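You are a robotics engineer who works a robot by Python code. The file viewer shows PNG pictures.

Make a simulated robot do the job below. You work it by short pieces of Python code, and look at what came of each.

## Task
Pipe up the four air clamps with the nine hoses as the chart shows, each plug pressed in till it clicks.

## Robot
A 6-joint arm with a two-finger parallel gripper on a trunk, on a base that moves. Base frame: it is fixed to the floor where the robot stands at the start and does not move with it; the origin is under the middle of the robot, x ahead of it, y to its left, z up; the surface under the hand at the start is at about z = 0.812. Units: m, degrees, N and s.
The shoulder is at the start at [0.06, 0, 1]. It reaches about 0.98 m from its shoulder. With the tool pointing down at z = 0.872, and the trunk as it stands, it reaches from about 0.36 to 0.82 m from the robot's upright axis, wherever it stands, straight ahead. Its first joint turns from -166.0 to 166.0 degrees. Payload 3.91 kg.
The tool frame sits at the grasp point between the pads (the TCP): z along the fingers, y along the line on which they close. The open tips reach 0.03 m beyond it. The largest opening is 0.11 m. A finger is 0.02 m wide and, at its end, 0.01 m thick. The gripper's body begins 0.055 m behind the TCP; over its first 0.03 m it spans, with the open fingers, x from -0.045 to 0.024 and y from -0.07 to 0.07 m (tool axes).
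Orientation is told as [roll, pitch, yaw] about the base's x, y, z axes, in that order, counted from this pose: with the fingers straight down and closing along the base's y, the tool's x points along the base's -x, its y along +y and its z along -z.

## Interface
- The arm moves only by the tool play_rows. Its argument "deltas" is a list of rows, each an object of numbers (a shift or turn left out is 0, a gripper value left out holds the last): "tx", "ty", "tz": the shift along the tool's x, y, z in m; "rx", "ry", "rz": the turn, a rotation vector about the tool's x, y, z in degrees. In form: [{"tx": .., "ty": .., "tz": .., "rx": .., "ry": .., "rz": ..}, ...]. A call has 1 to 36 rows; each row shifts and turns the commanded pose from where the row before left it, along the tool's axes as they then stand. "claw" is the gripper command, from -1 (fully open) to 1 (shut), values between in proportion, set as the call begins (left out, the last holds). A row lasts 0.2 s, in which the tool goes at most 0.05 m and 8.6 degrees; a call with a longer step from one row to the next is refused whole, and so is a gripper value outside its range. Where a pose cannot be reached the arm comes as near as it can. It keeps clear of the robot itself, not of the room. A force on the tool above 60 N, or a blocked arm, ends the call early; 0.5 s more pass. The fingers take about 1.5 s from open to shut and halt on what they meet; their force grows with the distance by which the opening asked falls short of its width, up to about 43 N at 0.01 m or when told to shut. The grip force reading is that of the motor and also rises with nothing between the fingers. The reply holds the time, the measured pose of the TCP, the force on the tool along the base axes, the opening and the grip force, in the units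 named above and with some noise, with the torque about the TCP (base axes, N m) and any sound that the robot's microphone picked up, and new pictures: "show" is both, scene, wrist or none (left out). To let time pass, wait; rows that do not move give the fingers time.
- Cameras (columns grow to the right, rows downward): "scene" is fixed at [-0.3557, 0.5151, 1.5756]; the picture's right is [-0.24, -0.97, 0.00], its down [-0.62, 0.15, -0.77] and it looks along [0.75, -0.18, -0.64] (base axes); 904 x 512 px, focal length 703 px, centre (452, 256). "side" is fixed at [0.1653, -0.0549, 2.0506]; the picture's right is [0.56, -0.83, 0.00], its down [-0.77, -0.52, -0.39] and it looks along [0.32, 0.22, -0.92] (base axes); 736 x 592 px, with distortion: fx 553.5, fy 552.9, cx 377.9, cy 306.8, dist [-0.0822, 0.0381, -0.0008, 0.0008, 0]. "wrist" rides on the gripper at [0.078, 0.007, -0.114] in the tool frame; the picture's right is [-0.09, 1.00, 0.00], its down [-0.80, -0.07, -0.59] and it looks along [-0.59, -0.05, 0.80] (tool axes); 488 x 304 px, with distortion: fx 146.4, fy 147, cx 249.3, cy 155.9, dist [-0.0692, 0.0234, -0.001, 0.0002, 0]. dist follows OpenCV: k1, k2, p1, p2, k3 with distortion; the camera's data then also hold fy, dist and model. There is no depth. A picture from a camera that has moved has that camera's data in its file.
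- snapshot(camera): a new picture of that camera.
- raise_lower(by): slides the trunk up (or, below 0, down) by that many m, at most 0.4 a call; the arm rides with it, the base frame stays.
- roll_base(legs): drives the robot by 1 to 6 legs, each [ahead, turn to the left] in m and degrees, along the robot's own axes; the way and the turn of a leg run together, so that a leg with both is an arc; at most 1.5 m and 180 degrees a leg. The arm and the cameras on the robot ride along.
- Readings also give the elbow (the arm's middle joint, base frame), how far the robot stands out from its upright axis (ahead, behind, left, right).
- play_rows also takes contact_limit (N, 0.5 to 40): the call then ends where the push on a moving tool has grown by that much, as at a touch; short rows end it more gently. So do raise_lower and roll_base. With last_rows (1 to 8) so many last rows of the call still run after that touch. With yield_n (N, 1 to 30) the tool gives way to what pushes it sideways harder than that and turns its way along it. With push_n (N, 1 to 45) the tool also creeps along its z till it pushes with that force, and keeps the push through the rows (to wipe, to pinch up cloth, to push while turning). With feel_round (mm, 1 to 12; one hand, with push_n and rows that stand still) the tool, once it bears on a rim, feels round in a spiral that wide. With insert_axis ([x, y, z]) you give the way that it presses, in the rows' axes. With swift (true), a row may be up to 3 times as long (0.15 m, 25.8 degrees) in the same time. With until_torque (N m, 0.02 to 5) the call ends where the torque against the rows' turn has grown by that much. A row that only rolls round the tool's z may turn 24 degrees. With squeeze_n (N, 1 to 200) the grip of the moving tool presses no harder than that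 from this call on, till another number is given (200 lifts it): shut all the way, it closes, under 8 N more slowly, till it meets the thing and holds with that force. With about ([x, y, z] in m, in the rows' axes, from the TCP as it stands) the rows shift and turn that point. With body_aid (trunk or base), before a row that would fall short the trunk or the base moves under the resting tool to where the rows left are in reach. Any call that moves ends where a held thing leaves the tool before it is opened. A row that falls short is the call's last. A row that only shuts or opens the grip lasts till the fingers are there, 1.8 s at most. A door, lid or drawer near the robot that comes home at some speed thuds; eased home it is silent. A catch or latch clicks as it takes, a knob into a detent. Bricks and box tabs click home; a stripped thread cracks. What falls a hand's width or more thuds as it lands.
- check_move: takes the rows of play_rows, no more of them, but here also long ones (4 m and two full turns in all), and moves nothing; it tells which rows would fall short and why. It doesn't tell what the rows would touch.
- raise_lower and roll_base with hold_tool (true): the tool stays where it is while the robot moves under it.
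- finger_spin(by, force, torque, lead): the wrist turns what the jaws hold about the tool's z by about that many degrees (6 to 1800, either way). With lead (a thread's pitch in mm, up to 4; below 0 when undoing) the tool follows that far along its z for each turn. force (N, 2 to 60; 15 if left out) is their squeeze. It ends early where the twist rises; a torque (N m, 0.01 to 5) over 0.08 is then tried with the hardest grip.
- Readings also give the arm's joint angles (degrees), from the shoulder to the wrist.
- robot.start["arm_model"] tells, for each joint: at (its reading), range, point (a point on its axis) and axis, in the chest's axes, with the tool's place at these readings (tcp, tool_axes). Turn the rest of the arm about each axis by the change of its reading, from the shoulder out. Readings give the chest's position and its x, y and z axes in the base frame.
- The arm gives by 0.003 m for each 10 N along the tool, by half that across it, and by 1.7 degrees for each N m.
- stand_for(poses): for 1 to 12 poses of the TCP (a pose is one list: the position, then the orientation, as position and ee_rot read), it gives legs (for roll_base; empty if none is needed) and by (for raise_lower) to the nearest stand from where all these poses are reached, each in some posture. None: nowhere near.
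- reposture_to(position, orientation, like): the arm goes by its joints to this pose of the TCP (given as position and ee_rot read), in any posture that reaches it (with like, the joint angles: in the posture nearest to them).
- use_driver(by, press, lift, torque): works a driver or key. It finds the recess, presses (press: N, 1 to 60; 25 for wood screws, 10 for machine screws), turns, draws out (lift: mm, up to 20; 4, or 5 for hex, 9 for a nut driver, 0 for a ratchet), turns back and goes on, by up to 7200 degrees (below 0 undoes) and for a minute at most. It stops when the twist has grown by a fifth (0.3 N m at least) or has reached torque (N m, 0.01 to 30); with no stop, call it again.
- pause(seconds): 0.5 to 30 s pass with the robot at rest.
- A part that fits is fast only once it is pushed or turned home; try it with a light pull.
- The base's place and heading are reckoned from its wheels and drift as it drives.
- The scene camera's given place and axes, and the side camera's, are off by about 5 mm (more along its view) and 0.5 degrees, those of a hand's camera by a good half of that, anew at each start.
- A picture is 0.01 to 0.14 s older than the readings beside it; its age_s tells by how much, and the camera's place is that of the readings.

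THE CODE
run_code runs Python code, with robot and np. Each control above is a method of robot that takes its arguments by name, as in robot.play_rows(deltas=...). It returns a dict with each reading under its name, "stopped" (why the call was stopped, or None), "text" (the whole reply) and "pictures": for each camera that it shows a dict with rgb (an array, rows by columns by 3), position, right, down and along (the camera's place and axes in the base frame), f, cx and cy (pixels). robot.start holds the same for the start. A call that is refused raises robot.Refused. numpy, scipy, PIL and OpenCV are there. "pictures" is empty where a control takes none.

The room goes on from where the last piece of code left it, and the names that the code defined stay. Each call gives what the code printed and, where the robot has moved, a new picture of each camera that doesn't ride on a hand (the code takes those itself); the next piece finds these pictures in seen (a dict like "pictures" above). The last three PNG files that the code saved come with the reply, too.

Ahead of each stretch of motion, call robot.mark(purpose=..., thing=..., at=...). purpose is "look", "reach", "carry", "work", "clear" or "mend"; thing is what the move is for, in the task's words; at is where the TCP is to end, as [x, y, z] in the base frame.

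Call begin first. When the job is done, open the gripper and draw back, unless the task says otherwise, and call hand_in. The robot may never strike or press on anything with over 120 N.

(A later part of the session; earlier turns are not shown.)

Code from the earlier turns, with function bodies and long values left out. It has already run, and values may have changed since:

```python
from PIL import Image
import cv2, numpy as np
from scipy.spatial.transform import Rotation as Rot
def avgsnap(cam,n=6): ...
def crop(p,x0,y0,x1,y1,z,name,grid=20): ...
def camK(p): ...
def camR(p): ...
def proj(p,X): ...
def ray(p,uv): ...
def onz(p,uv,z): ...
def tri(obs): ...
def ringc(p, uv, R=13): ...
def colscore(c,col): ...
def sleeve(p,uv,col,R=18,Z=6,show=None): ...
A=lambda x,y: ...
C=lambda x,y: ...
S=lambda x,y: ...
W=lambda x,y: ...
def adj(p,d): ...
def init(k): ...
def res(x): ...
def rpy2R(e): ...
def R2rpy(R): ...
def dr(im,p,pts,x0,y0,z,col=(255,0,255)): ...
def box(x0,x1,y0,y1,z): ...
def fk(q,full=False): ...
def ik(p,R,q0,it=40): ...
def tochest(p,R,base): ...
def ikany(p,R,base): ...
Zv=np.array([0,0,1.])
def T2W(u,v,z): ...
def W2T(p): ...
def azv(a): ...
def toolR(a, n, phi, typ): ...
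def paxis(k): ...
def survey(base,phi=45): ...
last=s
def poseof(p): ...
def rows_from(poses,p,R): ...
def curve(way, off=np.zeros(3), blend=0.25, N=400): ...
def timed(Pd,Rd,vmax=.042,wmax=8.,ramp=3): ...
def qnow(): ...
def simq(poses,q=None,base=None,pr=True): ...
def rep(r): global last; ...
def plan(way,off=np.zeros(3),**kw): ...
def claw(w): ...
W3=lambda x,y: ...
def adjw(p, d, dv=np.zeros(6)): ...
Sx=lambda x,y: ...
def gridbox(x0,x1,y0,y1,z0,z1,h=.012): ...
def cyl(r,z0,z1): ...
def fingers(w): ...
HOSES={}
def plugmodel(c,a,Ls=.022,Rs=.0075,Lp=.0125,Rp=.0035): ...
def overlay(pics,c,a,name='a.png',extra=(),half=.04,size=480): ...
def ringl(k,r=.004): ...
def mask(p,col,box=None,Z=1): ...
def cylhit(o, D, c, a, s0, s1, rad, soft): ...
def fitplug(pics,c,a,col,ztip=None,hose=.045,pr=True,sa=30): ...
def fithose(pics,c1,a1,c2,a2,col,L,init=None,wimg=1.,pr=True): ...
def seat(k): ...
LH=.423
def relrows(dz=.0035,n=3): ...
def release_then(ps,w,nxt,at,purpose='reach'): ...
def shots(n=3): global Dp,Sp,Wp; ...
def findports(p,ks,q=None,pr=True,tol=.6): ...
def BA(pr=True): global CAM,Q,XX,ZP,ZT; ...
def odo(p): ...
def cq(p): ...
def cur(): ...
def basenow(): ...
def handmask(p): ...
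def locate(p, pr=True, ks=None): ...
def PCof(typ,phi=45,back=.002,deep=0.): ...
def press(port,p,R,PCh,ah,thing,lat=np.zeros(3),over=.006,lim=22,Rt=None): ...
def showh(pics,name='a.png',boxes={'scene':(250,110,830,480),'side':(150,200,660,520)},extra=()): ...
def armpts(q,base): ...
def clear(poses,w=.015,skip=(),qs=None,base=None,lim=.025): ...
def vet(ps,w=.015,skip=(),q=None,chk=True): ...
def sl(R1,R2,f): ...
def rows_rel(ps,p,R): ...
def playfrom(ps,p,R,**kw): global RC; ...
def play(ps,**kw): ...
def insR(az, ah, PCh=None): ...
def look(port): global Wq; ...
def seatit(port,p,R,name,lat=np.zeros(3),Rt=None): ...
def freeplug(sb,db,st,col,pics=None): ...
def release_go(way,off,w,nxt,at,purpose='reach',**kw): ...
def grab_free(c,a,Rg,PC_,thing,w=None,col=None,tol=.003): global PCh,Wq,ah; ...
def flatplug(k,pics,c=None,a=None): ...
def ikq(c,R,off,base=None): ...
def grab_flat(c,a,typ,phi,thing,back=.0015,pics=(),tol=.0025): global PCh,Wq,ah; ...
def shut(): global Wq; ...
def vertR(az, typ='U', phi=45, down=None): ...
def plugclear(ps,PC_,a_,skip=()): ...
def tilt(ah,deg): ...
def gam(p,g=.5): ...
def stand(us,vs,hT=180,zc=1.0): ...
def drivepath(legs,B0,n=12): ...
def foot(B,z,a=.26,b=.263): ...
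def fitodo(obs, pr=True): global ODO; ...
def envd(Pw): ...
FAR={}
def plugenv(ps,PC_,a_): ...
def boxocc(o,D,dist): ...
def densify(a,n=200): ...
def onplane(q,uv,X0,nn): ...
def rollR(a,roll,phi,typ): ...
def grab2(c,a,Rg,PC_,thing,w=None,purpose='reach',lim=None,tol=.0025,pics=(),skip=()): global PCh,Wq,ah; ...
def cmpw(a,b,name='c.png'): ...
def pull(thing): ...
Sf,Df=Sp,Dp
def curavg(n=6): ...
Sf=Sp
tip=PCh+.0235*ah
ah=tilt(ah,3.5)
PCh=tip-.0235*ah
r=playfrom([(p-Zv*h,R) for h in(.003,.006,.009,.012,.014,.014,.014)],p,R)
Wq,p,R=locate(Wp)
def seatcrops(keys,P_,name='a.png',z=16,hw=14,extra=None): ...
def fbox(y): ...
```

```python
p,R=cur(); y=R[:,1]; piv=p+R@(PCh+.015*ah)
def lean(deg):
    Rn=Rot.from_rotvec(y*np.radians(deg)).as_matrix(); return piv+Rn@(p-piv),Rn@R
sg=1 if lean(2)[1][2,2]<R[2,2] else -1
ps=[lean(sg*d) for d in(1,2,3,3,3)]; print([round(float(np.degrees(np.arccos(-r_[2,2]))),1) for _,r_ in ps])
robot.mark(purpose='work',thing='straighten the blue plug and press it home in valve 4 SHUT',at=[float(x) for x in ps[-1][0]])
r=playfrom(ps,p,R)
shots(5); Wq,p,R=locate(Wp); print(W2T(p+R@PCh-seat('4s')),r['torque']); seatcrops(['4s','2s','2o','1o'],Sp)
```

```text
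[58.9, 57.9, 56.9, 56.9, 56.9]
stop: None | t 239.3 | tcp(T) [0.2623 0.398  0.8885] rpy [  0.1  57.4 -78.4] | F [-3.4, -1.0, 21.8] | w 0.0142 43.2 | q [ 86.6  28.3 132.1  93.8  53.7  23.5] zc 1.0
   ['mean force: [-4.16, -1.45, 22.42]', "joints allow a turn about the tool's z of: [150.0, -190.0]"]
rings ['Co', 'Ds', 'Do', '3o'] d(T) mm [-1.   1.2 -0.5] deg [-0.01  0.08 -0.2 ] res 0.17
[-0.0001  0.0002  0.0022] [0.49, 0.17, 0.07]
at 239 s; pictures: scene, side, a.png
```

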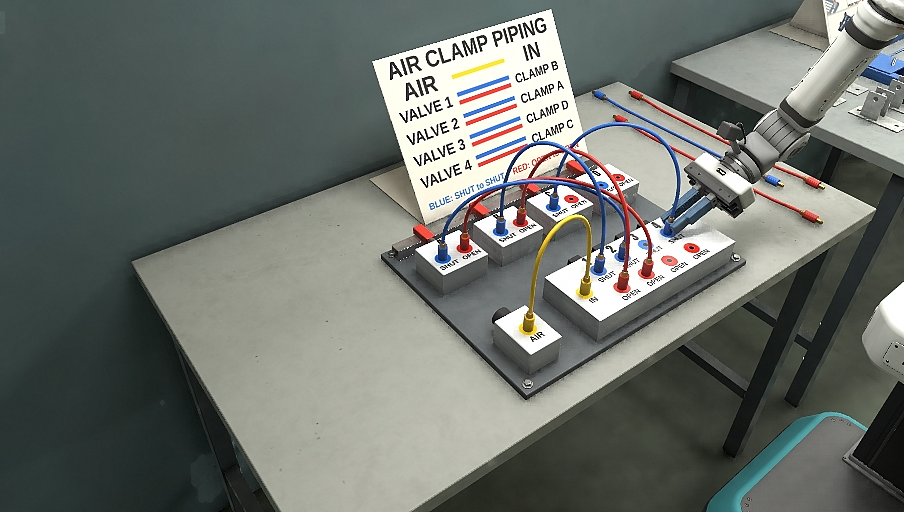

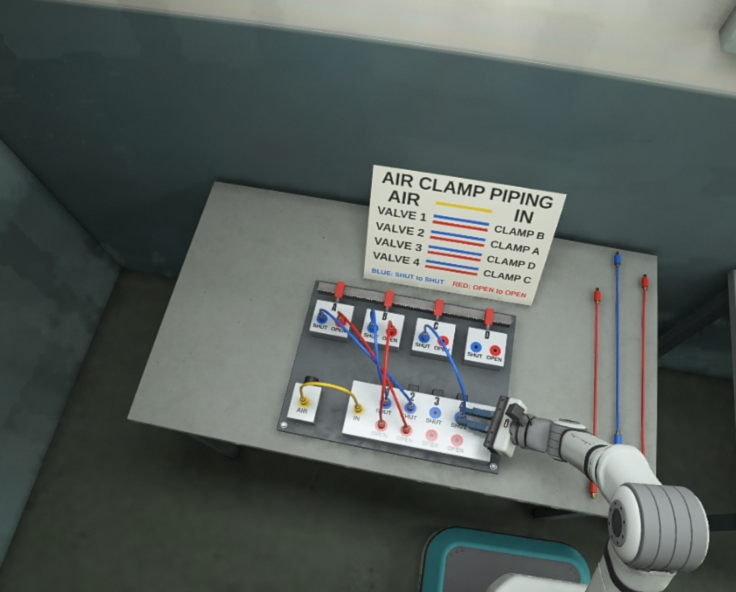

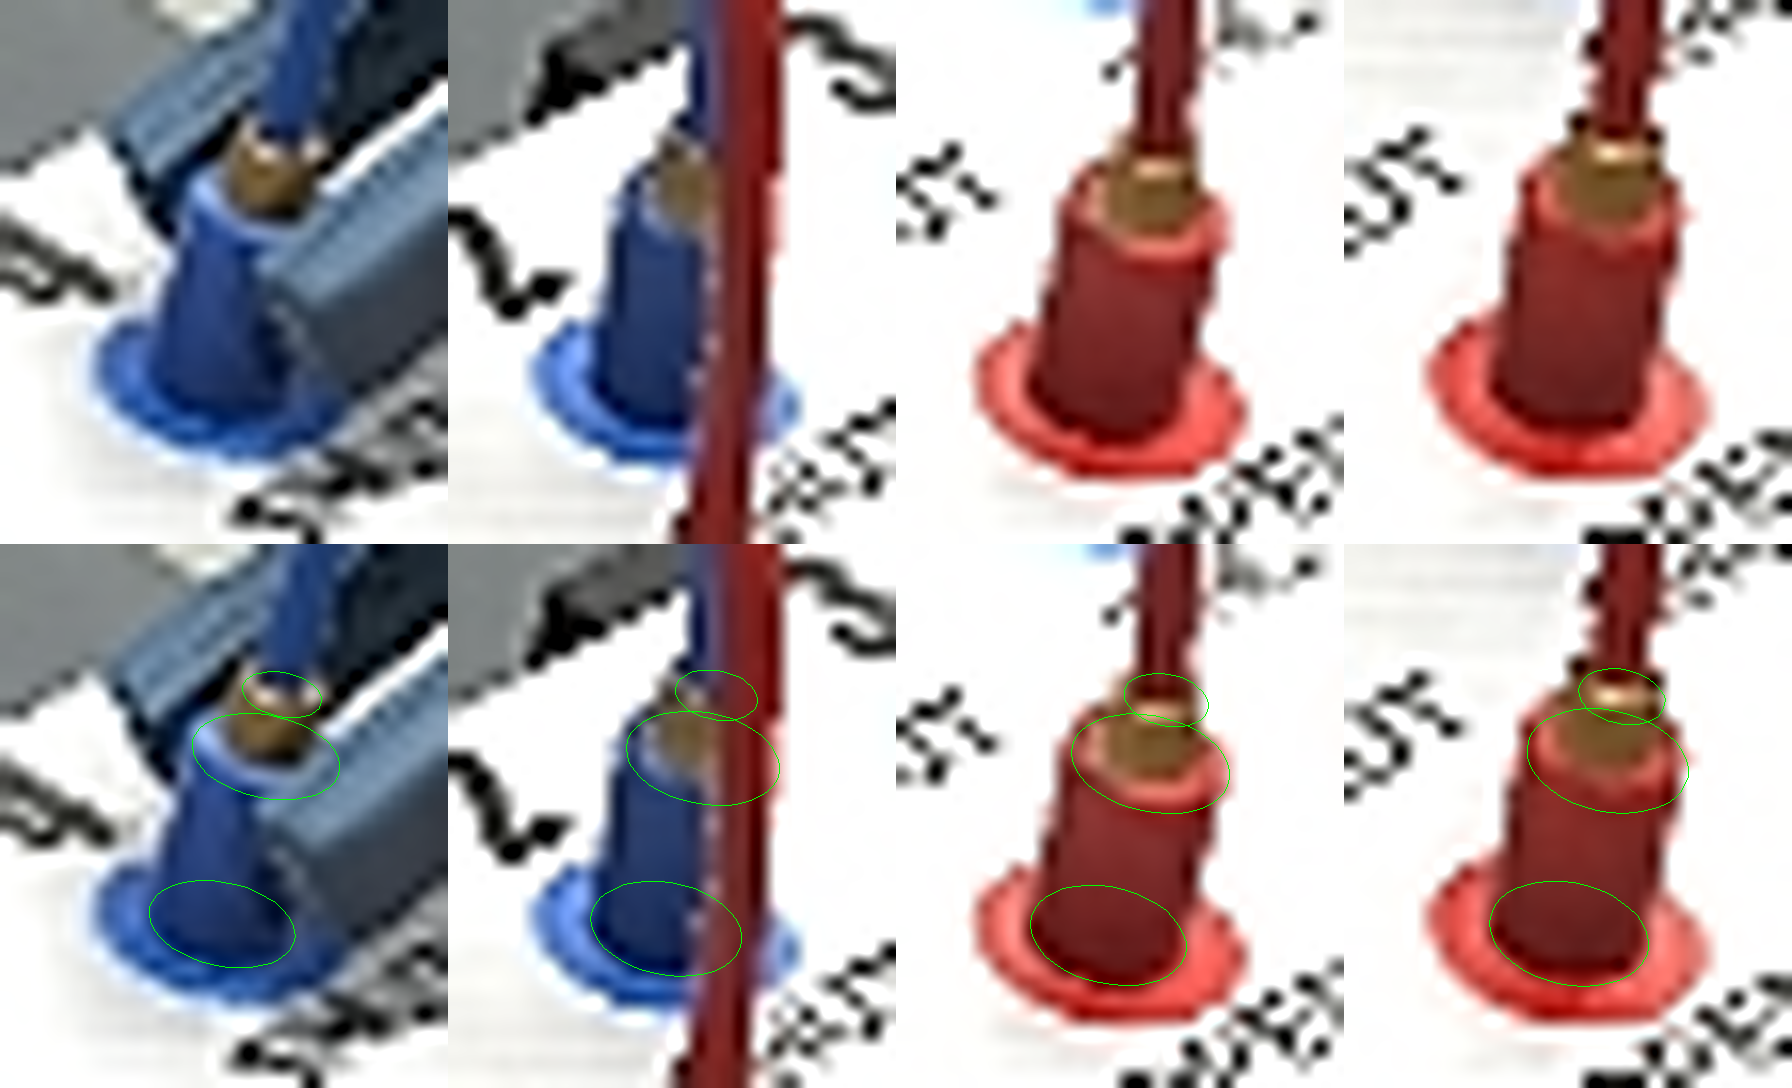

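```python
p0,R0=p,R; p,R=cur(); robot.mark(purpose='work',thing='light pull on the blue plug in valve 4 SHUT',at=[float(x) for x in p])
h=(22.4+6.5)/2900; r=playfrom([(p+Zv*x_,R) for x_ in(h*.35,h*.7,h,h,h)],p,R)
shots(5); Wq,p,R=locate(Wp); print(W2T(p+R@PCh-seat('4s')),r['torque']); seatcrops(['4s','2s','2o','1o'],Sp)
```

```text
stop: None | t 240.5 | tcp(T) [0.2587 0.3973 0.8892] rpy [-1.9 -0.2 -0. ] | F [-0.8, -2.6, -5.2] | w 0.0142 43.1 | q [ 86.   27.2 132.1  92.7  51.8  25.6] zc 1.0002
   ['mean force: [0.45, -3.29, -3.55]', "joints allow a turn about the tool's z of: [140.0, -190.0]"]
rings ['Co', 'Ds', 'Do', '3o'] d(T) mm [ 1.2  2.2 -0.1] deg [ 0.05  0.02 -0.15] res 0.09
[-0.0008  0.0004  0.0026] [-0.14, -0.03, 0.03]
at 240 s; pictures: scene, side, a.png
```

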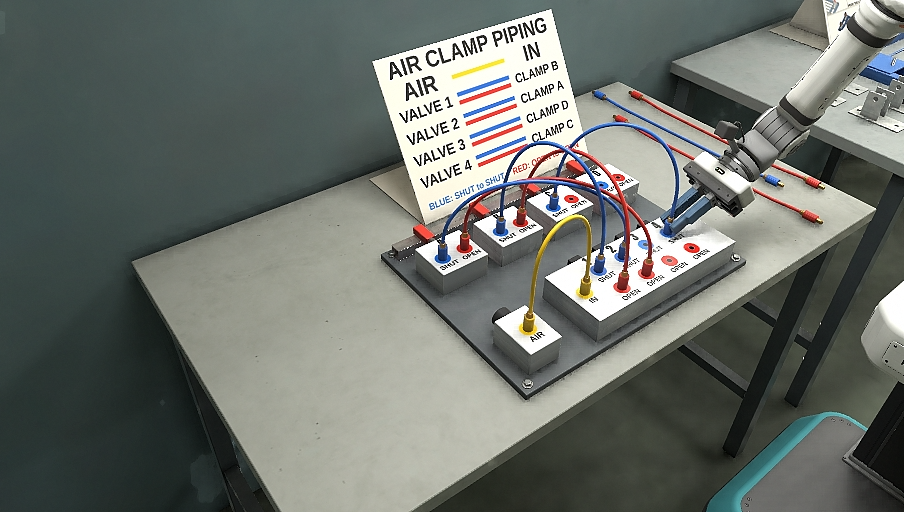

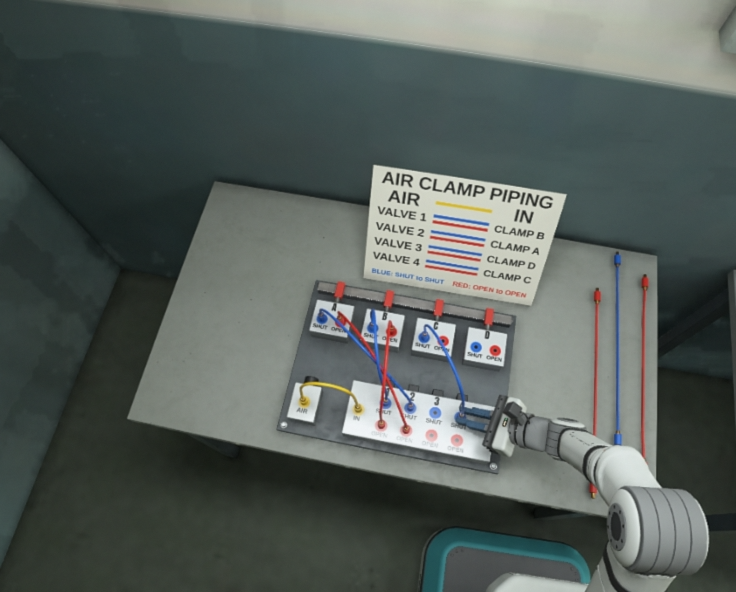

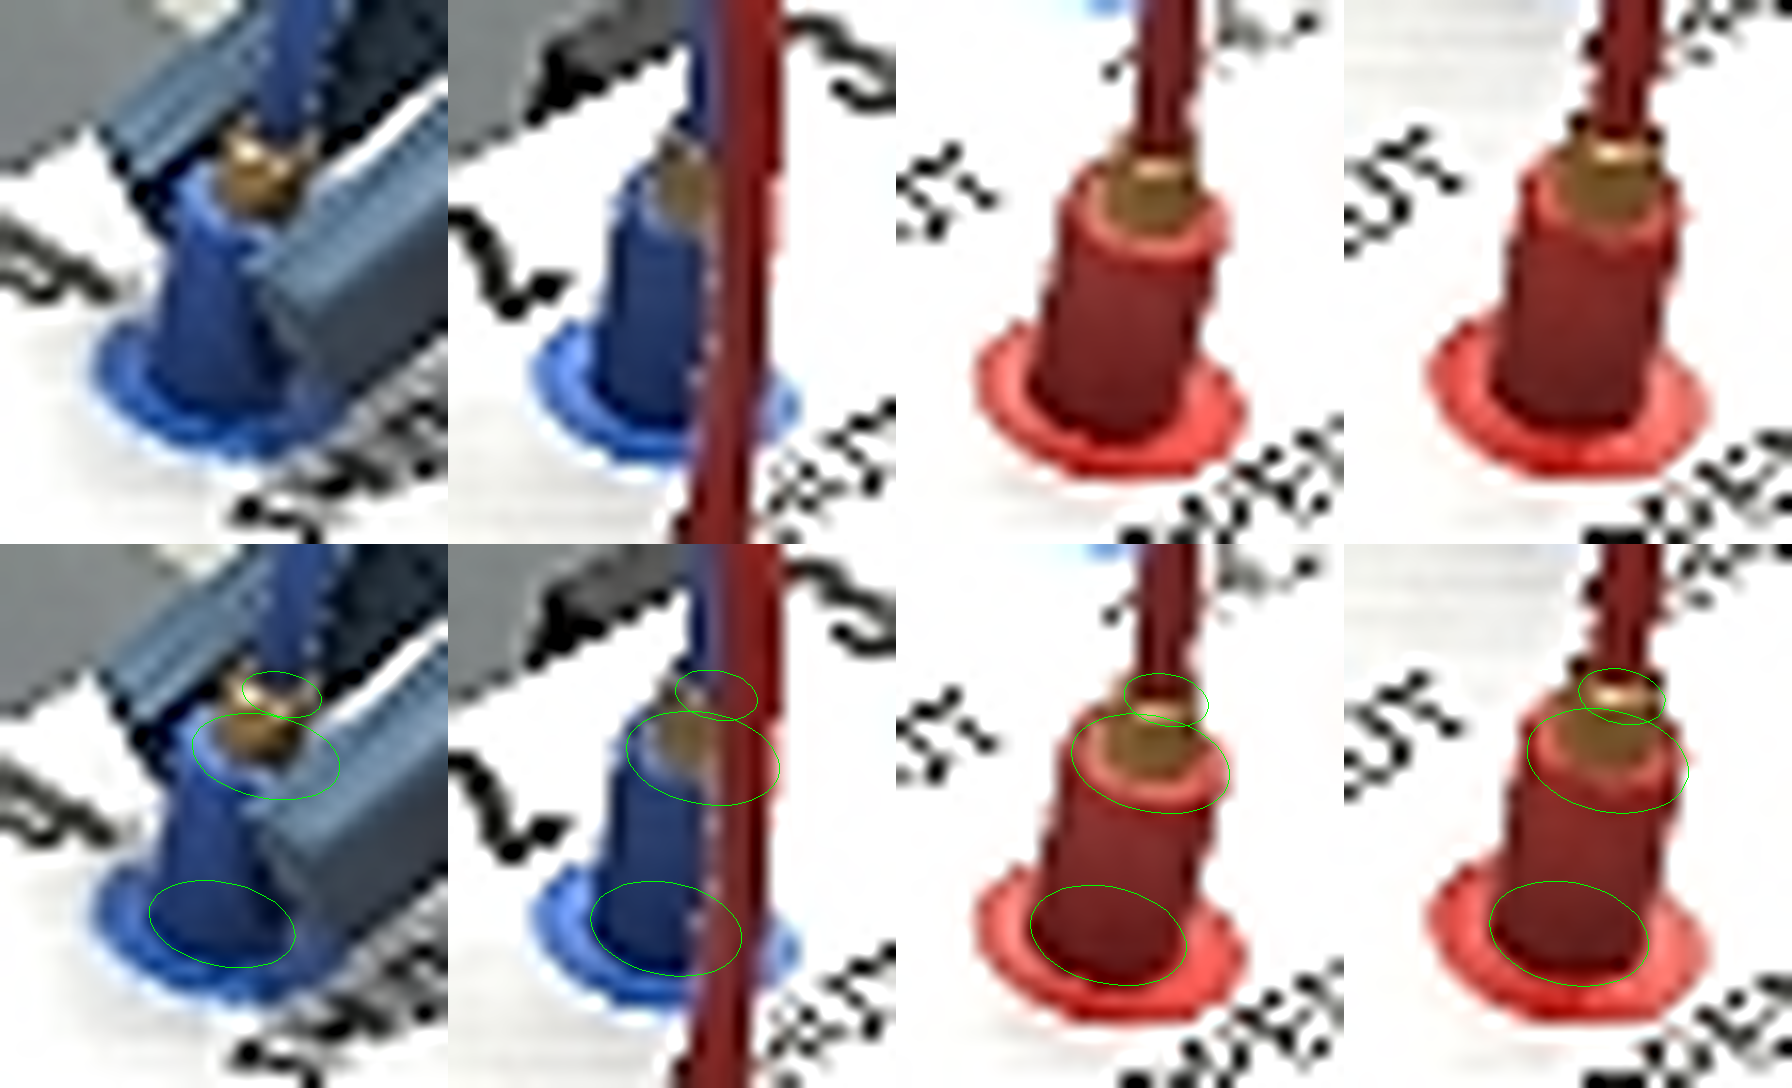

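```python
print(last['ee_rot'],last['position'])
p,R=cur(); r=playfrom([(p+Zv*x_,R) for x_ in(.0015,.003,.003,.003)],p,R); print(r['text'])
shots(5); Wq,p,R=locate(Wp); print(W2T(p+R@PCh-seat('4s')),r['torque']); seatcrops(['4s','2s','2o','1o'],Sp)
```

```text
[-0.3, 55.6, -80.9] [0.4658, -0.0936, 0.8901]
stop: None | t 241.3 | tcp(T) [0.2606 0.398  0.8903] rpy [-2.2 -0.2 -0.1] | F [0.2, -2.2, -10.7] | w 0.0142 43.5 | q [ 85.8  27.  132.   92.5  51.4  26. ] zc 1.0003
   ['mean force: [1.66, -2.13, -10.3]', "joints allow a turn about the tool's z of: [140.0, -190.0]"]
clock: 241.3
position: [0.4662, -0.094, 0.8906]
ee_rot: [-0.4, 55.2, -80.8]
contact_force: [0.2, -2.2, -10.7]
mean force: [1.66, -2.13, -10.3]
torque: [-0.27, -0.05, -0.01]
grip_width: 0.0142
grasp_force: 43.5
joint angles: [85.8, 27.0, 0.0, 132.0, 92.5, 51.4, 26.0]
elbow: [0.3457, -0.3358, 1.3371]
joints allow a turn about the tool's z of: [140.0, -190.0]
trunk travel left (down, up): [-0.425, 0.185]
robot x, y, heading: [0.1746, -0.4929, 113.4]
stands out: [0.285, 0.26, 0.263, 0.47]
chest position: [0.1773, -0.4913, 1.0003]
chest axes: [[-0.3954, 0.9185, -0.0002], [-0.9185, -0.3954, 0.0005], [0.0004, 0.0003, 1.0]]
rings ['Co', 'Ds', 'Do', '3o'] d(T) mm [-0.7  1.8 -0.6] deg [ 0.    0.04 -0.1 ] res 0.09
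[-0.0007  0.0006  0.0032] [-0.27, -0.05, -0.01]
at 241 s; pictures: scene, side, a.png
```

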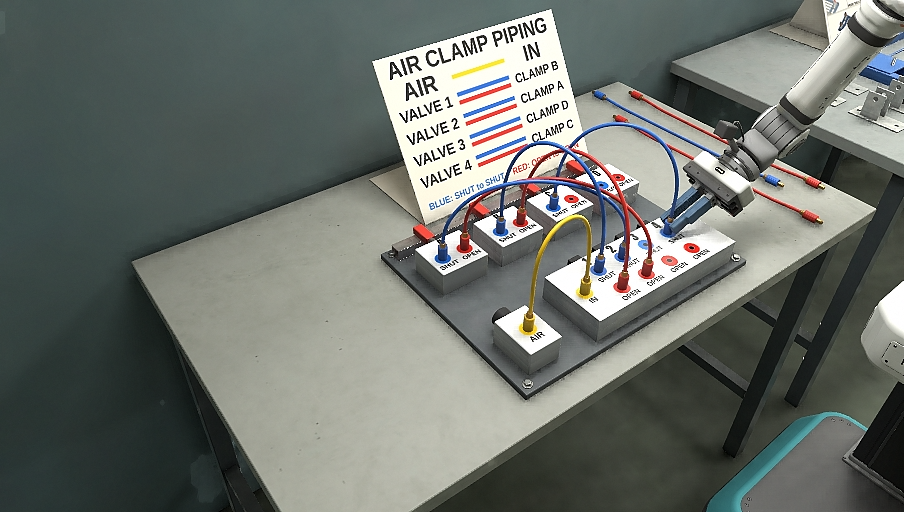

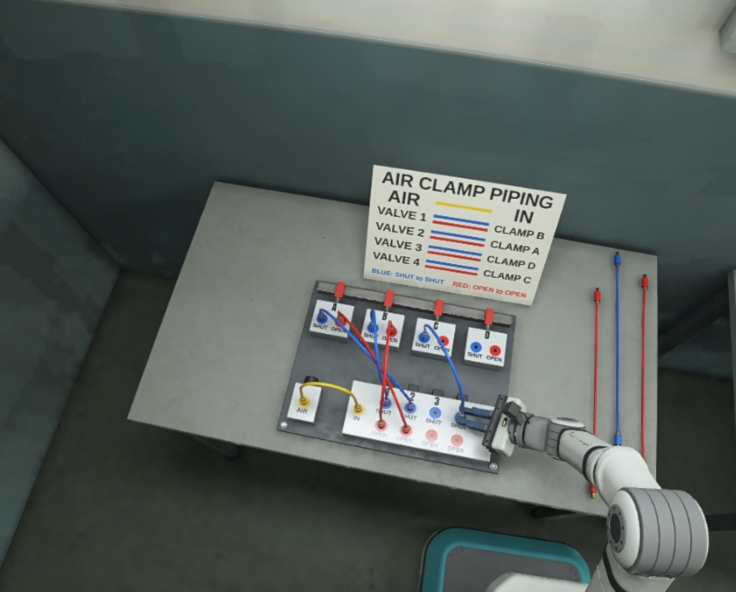

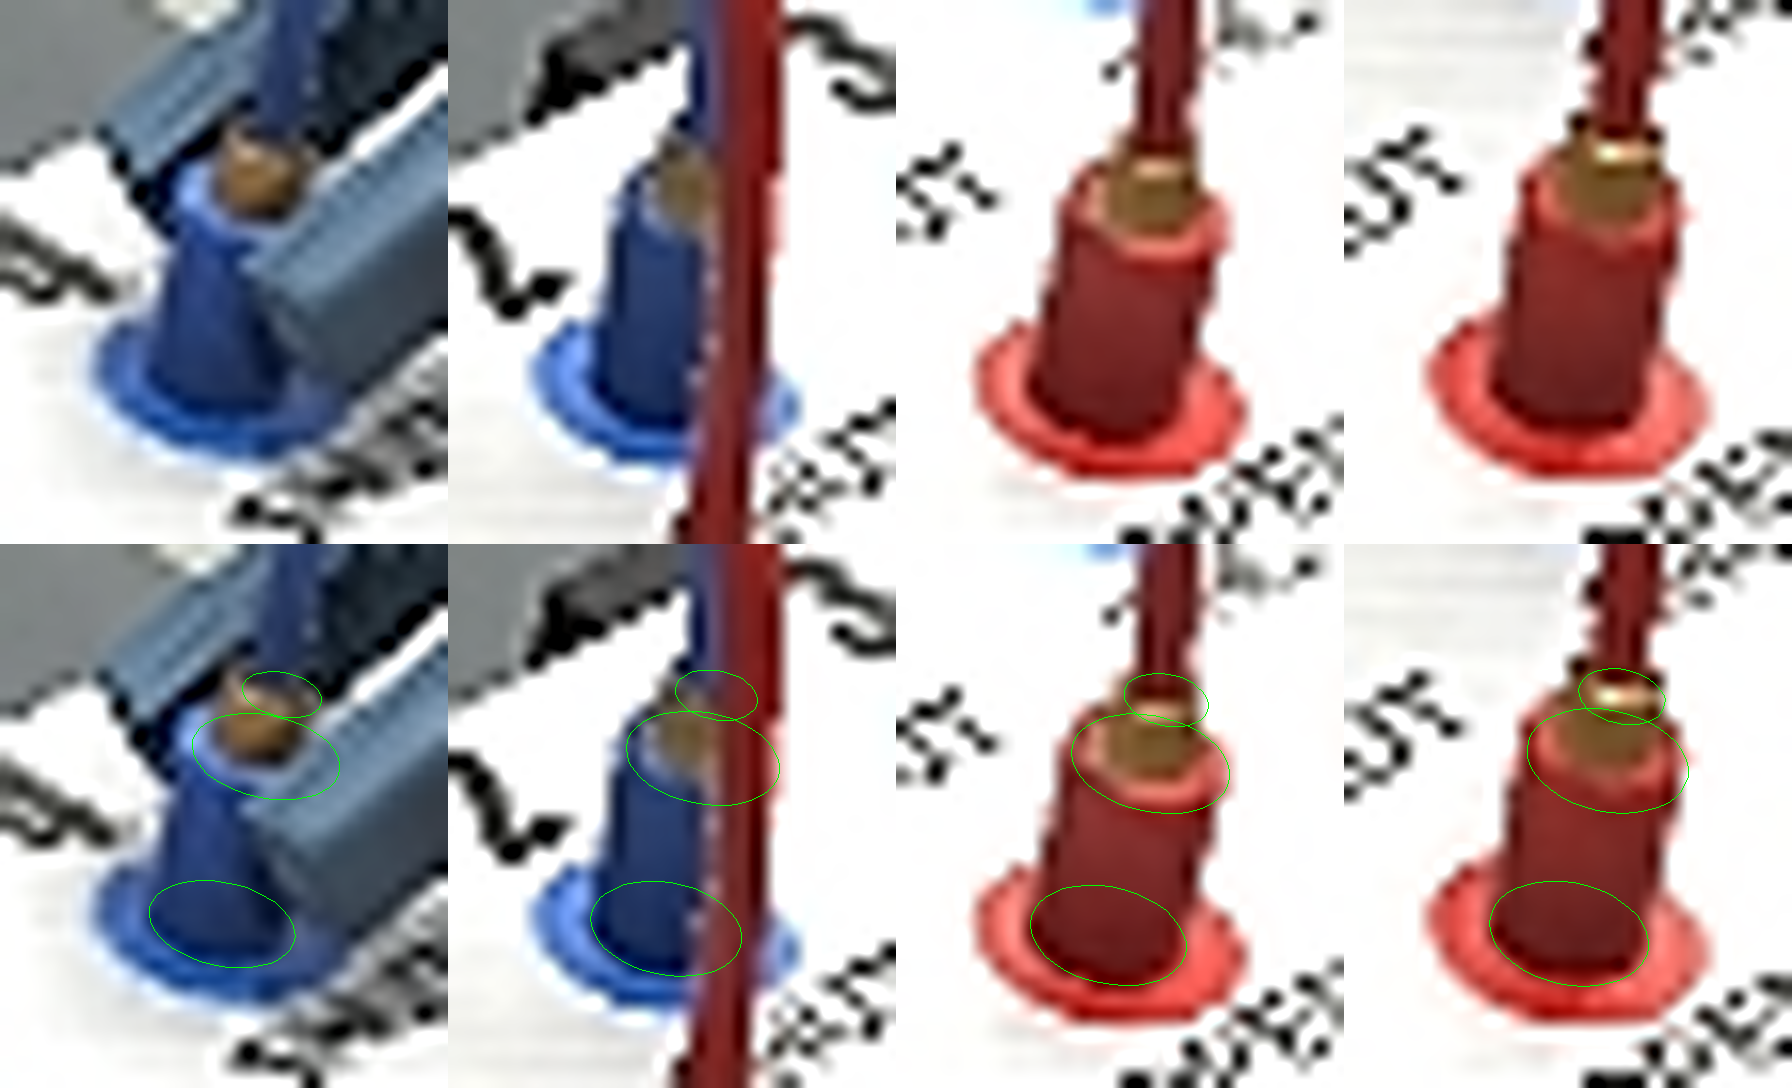

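```python
R0=np.diag([-1.,1,-1])
HOSES['b3']=fithose([Sp,Dp],seat('Cs'),-Zv,seat('4s'),-Zv,'b',LH)
COL='r'; c1=FAR['r3f'][0].copy(); c1[2]=.8083; a1=azv(91.5); flatplug('r3f',[Sp,Dp])
PC1=PCof('T',50,.001,0)[0]; Rg=toolR(a1,Zv,50,'T')
p,R=cur(); c0=p+R@PC1; n=azv(-12); Rm=toolR(azv(88),Zv,60,'T')
way=[(c0+.045*n+.035*Zv,R),(T2W(.40,.48,.97),sl(R,Rm,.4)),(T2W(.52,.69,.93),sl(R,Rm,.92)),(c1+.035*Zv,Rg)]
ps=plan(way,PC1); qs=vet(ps,.026); print(np.round(qs[:,2:]).astype(int).tolist())
```

```text
apex [0.1786 0.4736 1.0471] len 0.423
plug [0.5411 0.7786 0.8084] az 90.1 down -0.2 lowest 0.8009 cost 11.7
n 21 q end [ 99.  51.  78.  25.  13. -30.] min [ 87.  18.  78.   7.  13. -30.] max [ 99.  51. 133.  91.  55.  35.] step [4. 4. 4. 9. 8. 9.] margin 14 err 0.0
clear {'fing': (0.0138, 'valve', 0)} hoses {('b3', 'fing'): (0.009, 0)}
every row is in reach
[[133, 91, 52, 27], [133, 87, 53, 29], [131, 78, 53, 33], [127, 69, 53, 34], [123, 61, 53, 35], [119, 53, 54, 35], [116, 47, 54, 35], [112, 41, 55, 33], [108, 35, 54, 31], [105, 31, 53, 28], [101, 26, 51, 24], [97, 22, 49, 21], [94, 18, 47, 17], [91, 15, 44, 13], [88, 12, 41, 9], [86, 9, 38, 4], [84, 7, 32, -1], [82, 9, 24, -8], [81, 15, 18, -17], [79, 21, 14, -26], [78, 25, 13, -30]]
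at 241 s; pictures: scene, side
```

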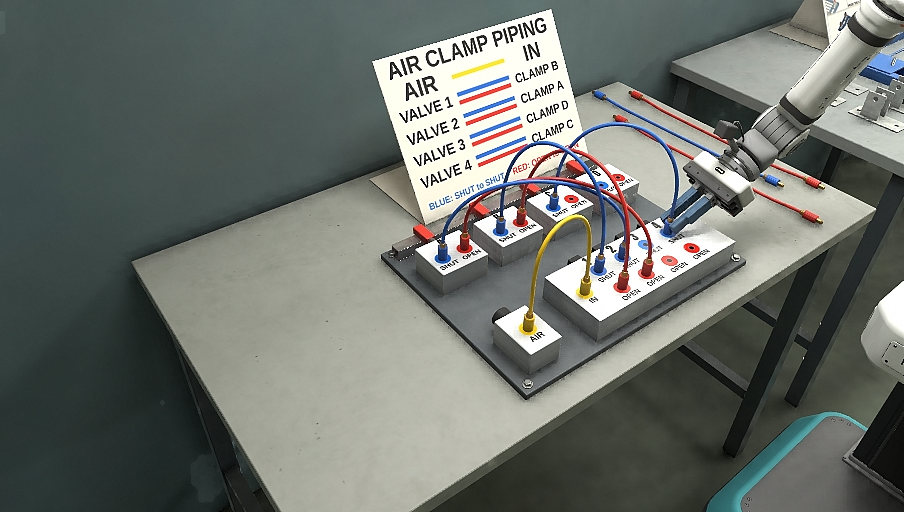

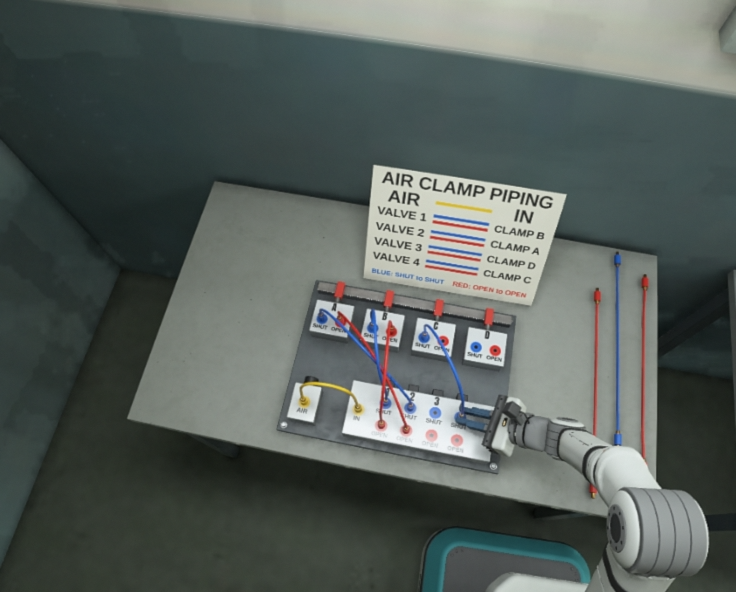

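```python
HS=dict(HOSES)
HOSES['r3']=fithose([],seat('Co'),-Zv,seat('4o'),-Zv,'r',LH)
for phi in(50,55,60):
    PC_=PCof('T',phi,0,.006)[0]
    for az in(-85,-92,-100):
        Ri=toolR(-Zv,azv(az),phi,'T'); print('3s',phi,az,ikq(seat('3s'),Ri,PC_),end=' '); clear([(seat('3s')+h*Zv-Ri@PC_,Ri) for h in(0,.024)],.025)
PC_=PCof('T',50,.001,0)[0]
for k in('Co','Ds','Do'):
    for az in(30,45):
        Ri=toolR(-Zv,azv(az),50,'T'); print(k,az,ikq(seat(k)+.024*Zv,Ri,PC_),end=' '); clear([(seat(k)+h*Zv-Ri@PC_,Ri) for h in(0,.024)],.026,skip=('r3',) if k=='Co' else ())
HOSES.clear(); HOSES.update(HS)
```

```text
apex [0.2085 0.4651 1.0387] len 0.423
3s 50 -85 (array([  45.,   24.,  135., -120.,   37.,  -24.]), 12) clear {'body': (0.0355, 'valve', 0), 'fing': (0.0036, 'valve', 0)} hoses {('r1', 'body'): (0.011, 0), ('r3', 'body'): (-0.001, 0), ('b1', 'fing'): (0.024, 0), ('b3', 'fing'): (0.022, 1), ('r3', 'fing'): (0.018, 1)}
3s 50 -92 (array([  42.,   25.,  133., -108.,   39.,  -28.]), 14) clear {'body': (0.0358, 'valve', 0), 'fing': (0.0036, 'valve', 0)} hoses {('r1', 'body'): (0.004, 0), ('r3', 'body'): (0.002, 0), ('b1', 'fing'): (0.024, 0), ('r1', 'fing'): (0.023, 0), ('b3', 'fing'): (0.023, 1), ('r3', 'fing'): (0.023, 1)}
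3s 50 -100 (array([ 41.,  27., 129., -96.,  43., -32.]), 18) clear {'body': (0.0351, 'valve', 0), 'fing': (0.0036, 'valve', 0)} hoses {('r1', 'body'): (0.001, 0), ('r3', 'body'): (0.007, 0), ('b1', 'fing'): (0.023, 0), ('r1', 'fing'): (0.016, 0), ('b3', 'fing'): (0.024, 1)}
3s 55 -85 (array([  43.,   26.,  137., -124.,   44.,  -18.]), 10) clear {'body': (0.0277, 'valve', 0), 'fing': (0.0031, 'valve', 0)} hoses {('r1', 'body'): (0.013, 0), ('r3', 'body'): (-0.003, 0), ('b1', 'fing'): (0.025, 0), ('b3', 'fing'): (0.022, 1), ('r3', 'fing'): (0.018, 1)}
3s 55 -92 (array([  41.,   27.,  134., -113.,   45.,  -22.]), 13) clear {'body': (0.0282, 'valve', 0), 'fing': (0.0031, 'valve', 0)} hoses {('r1', 'body'): (0.005, 0), ('r3', 'body'): (0.004, 0), ('b1', 'fing'): (0.024, 0), ('r1', 'fing'): (0.022, 0), ('b3', 'fing'): (0.023, 1), ('r3', 'fing'): (0.024, 1)}
3s 55 -100 (array([  39.,   28.,  130., -100.,   48.,  -26.]), 17) clear {'body': (0.027, 'valve', 0), 'fing': (0.0031, 'valve', 0)} hoses {('r1', 'body'): (0.001, 0), ('r3', 'body'): (0.012, 0), ('b1', 'fing'): (0.023, 0), ('r1', 'fing'): (0.015, 0)}
3s 60 -85 (array([  42.,   28.,  138., -128.,   51.,  -13.]), 9) clear {'body': (0.0202, 'valve', 0), 'fing': (0.0026, 'valve', 0)} hoses {('r1', 'body'): (0.016, 0), ('r3', 'body'): (0.002, 0), ('b3', 'fing'): (0.022, 1), ('r3', 'fing'): (0.018, 1)}
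3s 60 -92 (array([  40.,   29.,  135., -116.,   52.,  -16.]), 12) clear {'body': (0.0209, 'valve', 0), 'fing': (0.0026, 'valve', 0)} hoses {('r1', 'body'): (0.007, 0), ('r3', 'body'): (0.008, 0), ('b1', 'fing'): (0.024, 0), ('r1', 'fing'): (0.022, 0), ('b3', 'fing'): (0.024, 1), ('r3', 'fing'): (0.024, 1)}
3s 60 -100 (array([  37.,   31.,  131., -104.,   54.,  -21.]), 16) clear {'body': (0.019, 'valve', 0), 'fing': (0.0026, 'valve', 0)} hoses {('r1', 'body'): (0.002, 0), ('r3', 'body'): (0.016, 0), ('b1', 'fing'): (0.023, 0), ('r1', 'fing'): (0.015, 0)}
Co 30 (array([81., 55., 65., 47., 83., 55.]), 32) clear {'body': (0.0337, 'D', 0), 'fing': (0.0026, 'C', 0)} hoses {}
Co 45 (array([79., 63., 49., 41., 98., 52.]), 17) clear {'body': (0.0355, 'D', 0), 'fing': (0.0026, 'C', 0)} hoses {('b3', 'fing'): (0.023, 1)}
Ds 30 (array([87., 54., 69., 44., 86., 50.]), 29) clear {'body': (0.0381, 'D', 0), 'fing': (0.0026, 'D', 0)} hoses {}
Ds 45 (array([85., 60., 55., 38., 99., 46.]), 16) clear {'body': (0.0386, 'D', 0), 'fing': (0.0026, 'D', 0)} hoses {}
Do 30 (array([91., 53., 69., 42., 88., 48.]), 27) clear {'fing': (0.0026, 'D', 0)} hoses {}
Do 45 (array([ 89.,  60.,  56.,  36., 100.,  43.]), 15) clear {'fing': (0.0026, 'D', 0)} hoses {}
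at 241 s; pictures: none, as the robot has not moved
```

```python
release_go(way,PC1,.026,'red hose for clamp C, first plug',c1-Rg@PC1)
shots(); Wq,p,R=locate(Wp)
c1n,a1n=fitplug([Wq],c1,a1,'r',ztip=.8008,sa=1.5); overlay([Sp,Wq],c1n,a1n); seatcrops(['4s','2s','2o','1o'],Sp,'b.png')
```

```text
stop: None | t 246.9 | tcp(T) [0.5396 0.7601 0.8664] rpy [  0.2 -40.2  24.1] | F [-0.2, 0.4, 0.6] | w 0.0265 0.0 | q [ 98.9  50.8  77.6  24.3  12.8 -29.7] zc 1.0004
   ["joints allow a turn about the tool's z of: [200.0, -140.0]"]
no rings
plug [0.5405 0.7779 0.8086] az 92.1 down 0.3 lowest 0.801 cost 6.0
at 247 s; pictures: scene, side, a.png, b.png
```

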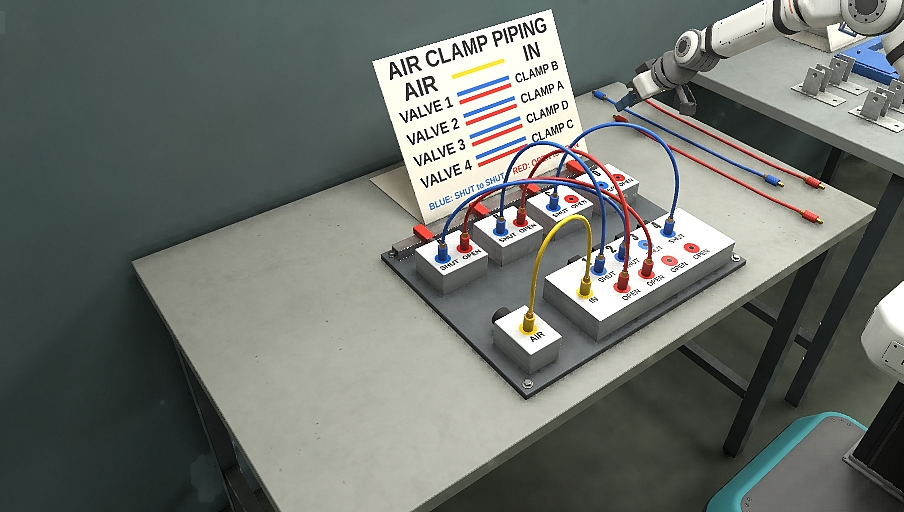

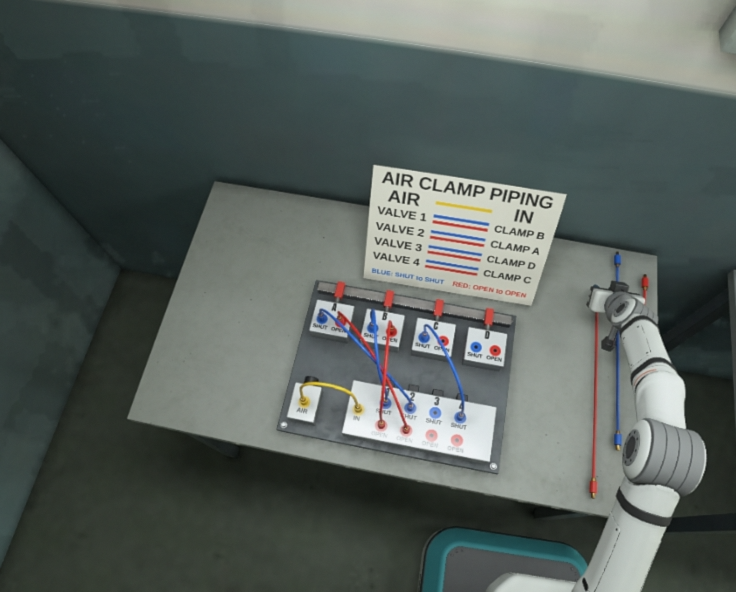

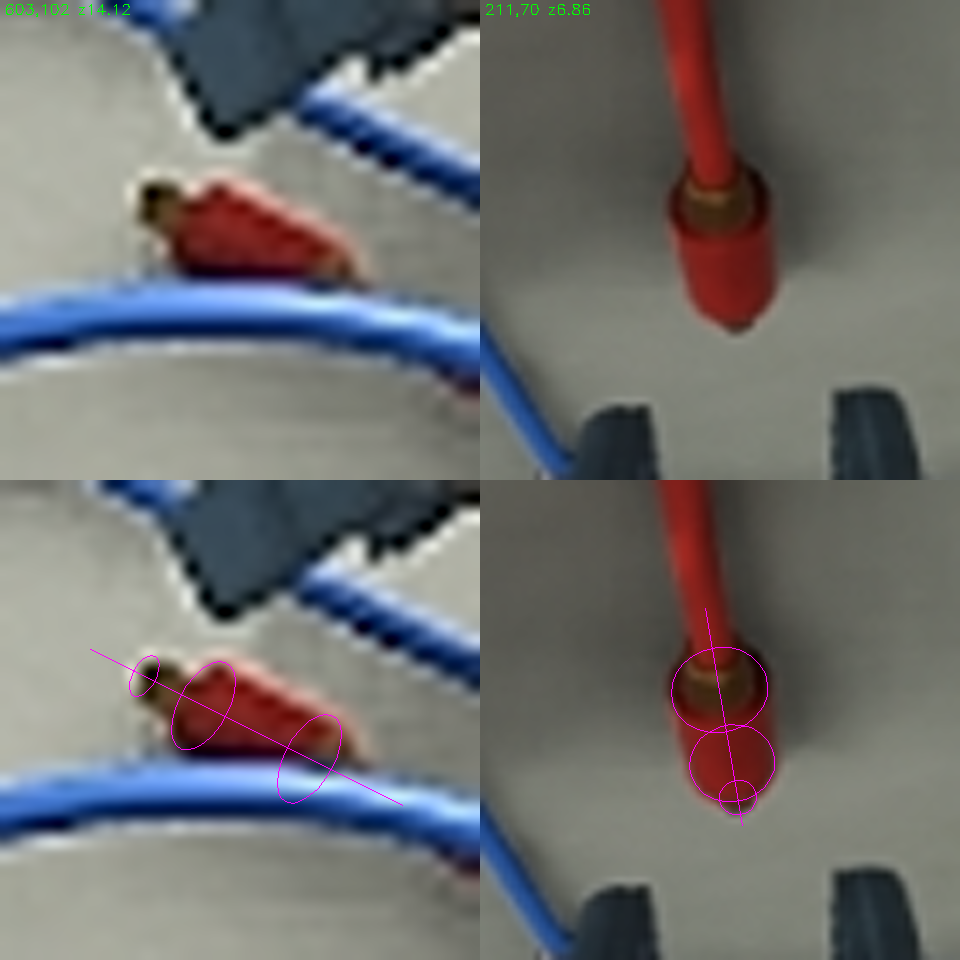

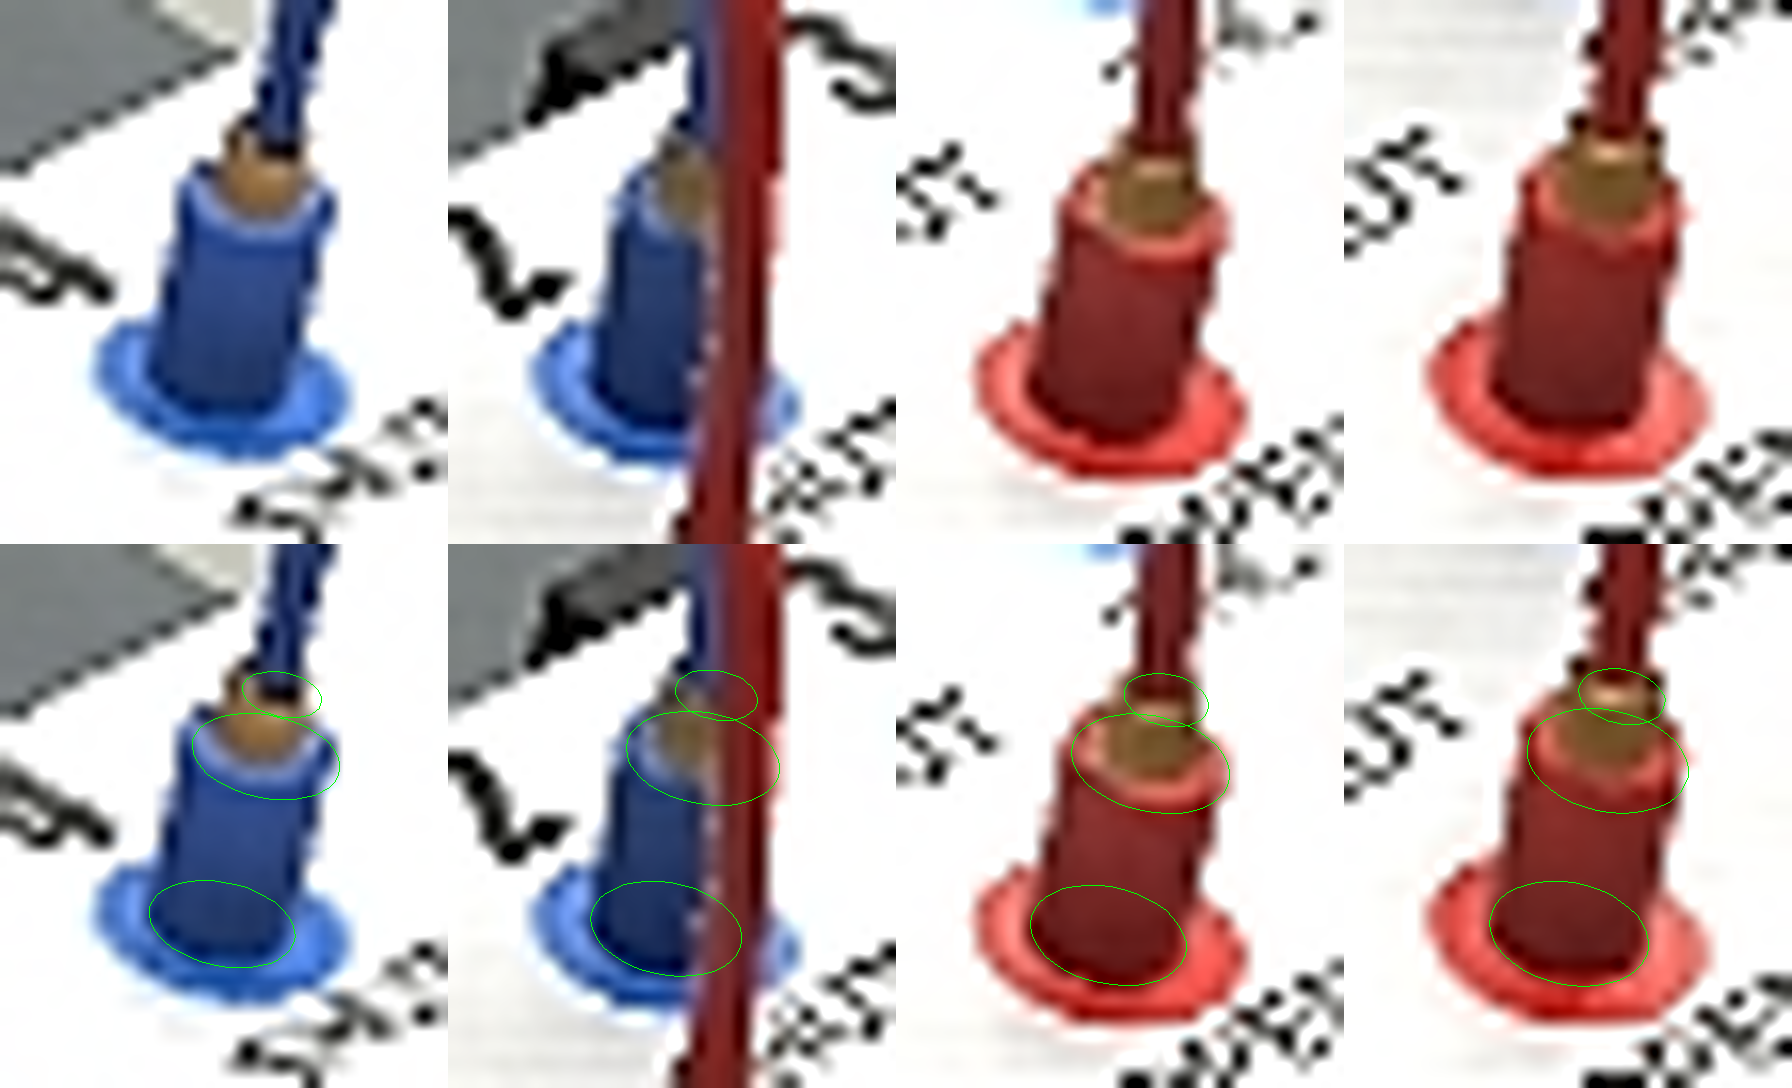

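```python
c1=T2W(.5404,.7772,.8083); a1=azv(91.6)
print(grab_flat(c1,a1,'T',50,'red hose for clamp C, first plug',back=.001,pics=[Sf,Df])); print(PCh,ah); W0=Wp
```

```text
stop: stopped in row 11: the force on the tool changed by as much as was asked; the commanded pose now lies on the row's line, as far along as the tool got | t 249.7 | tcp(T) [0.5394 0.7553 0.8296] rpy [  0.  -40.   24.4] | F [0.4, 0.6, 0.8] | w 0.0265 0.1 | q [ 98.9  53.7  78.3  32.5   9.9 -38.4] zc 1.0003
   ["joints allow a turn about the tool's z of: [210.0, -140.0]", "stopped in row 11: the force on the tool changed by as much as was asked; the commanded pose now lies on the row's line, as far along as the tool got"]
no rings
tip z 0.8066420341129884
plug [0.5404 0.7775 0.8083] az 92.2 down -1.0 lowest 0.801 cost 8.0
plug off: along 3.8 out 1.5 side -1.6
None
[-0.0031 -0.      0.0306] [-0.766   0.      0.6429]
at 250 s; pictures: scene, side, a.png
```

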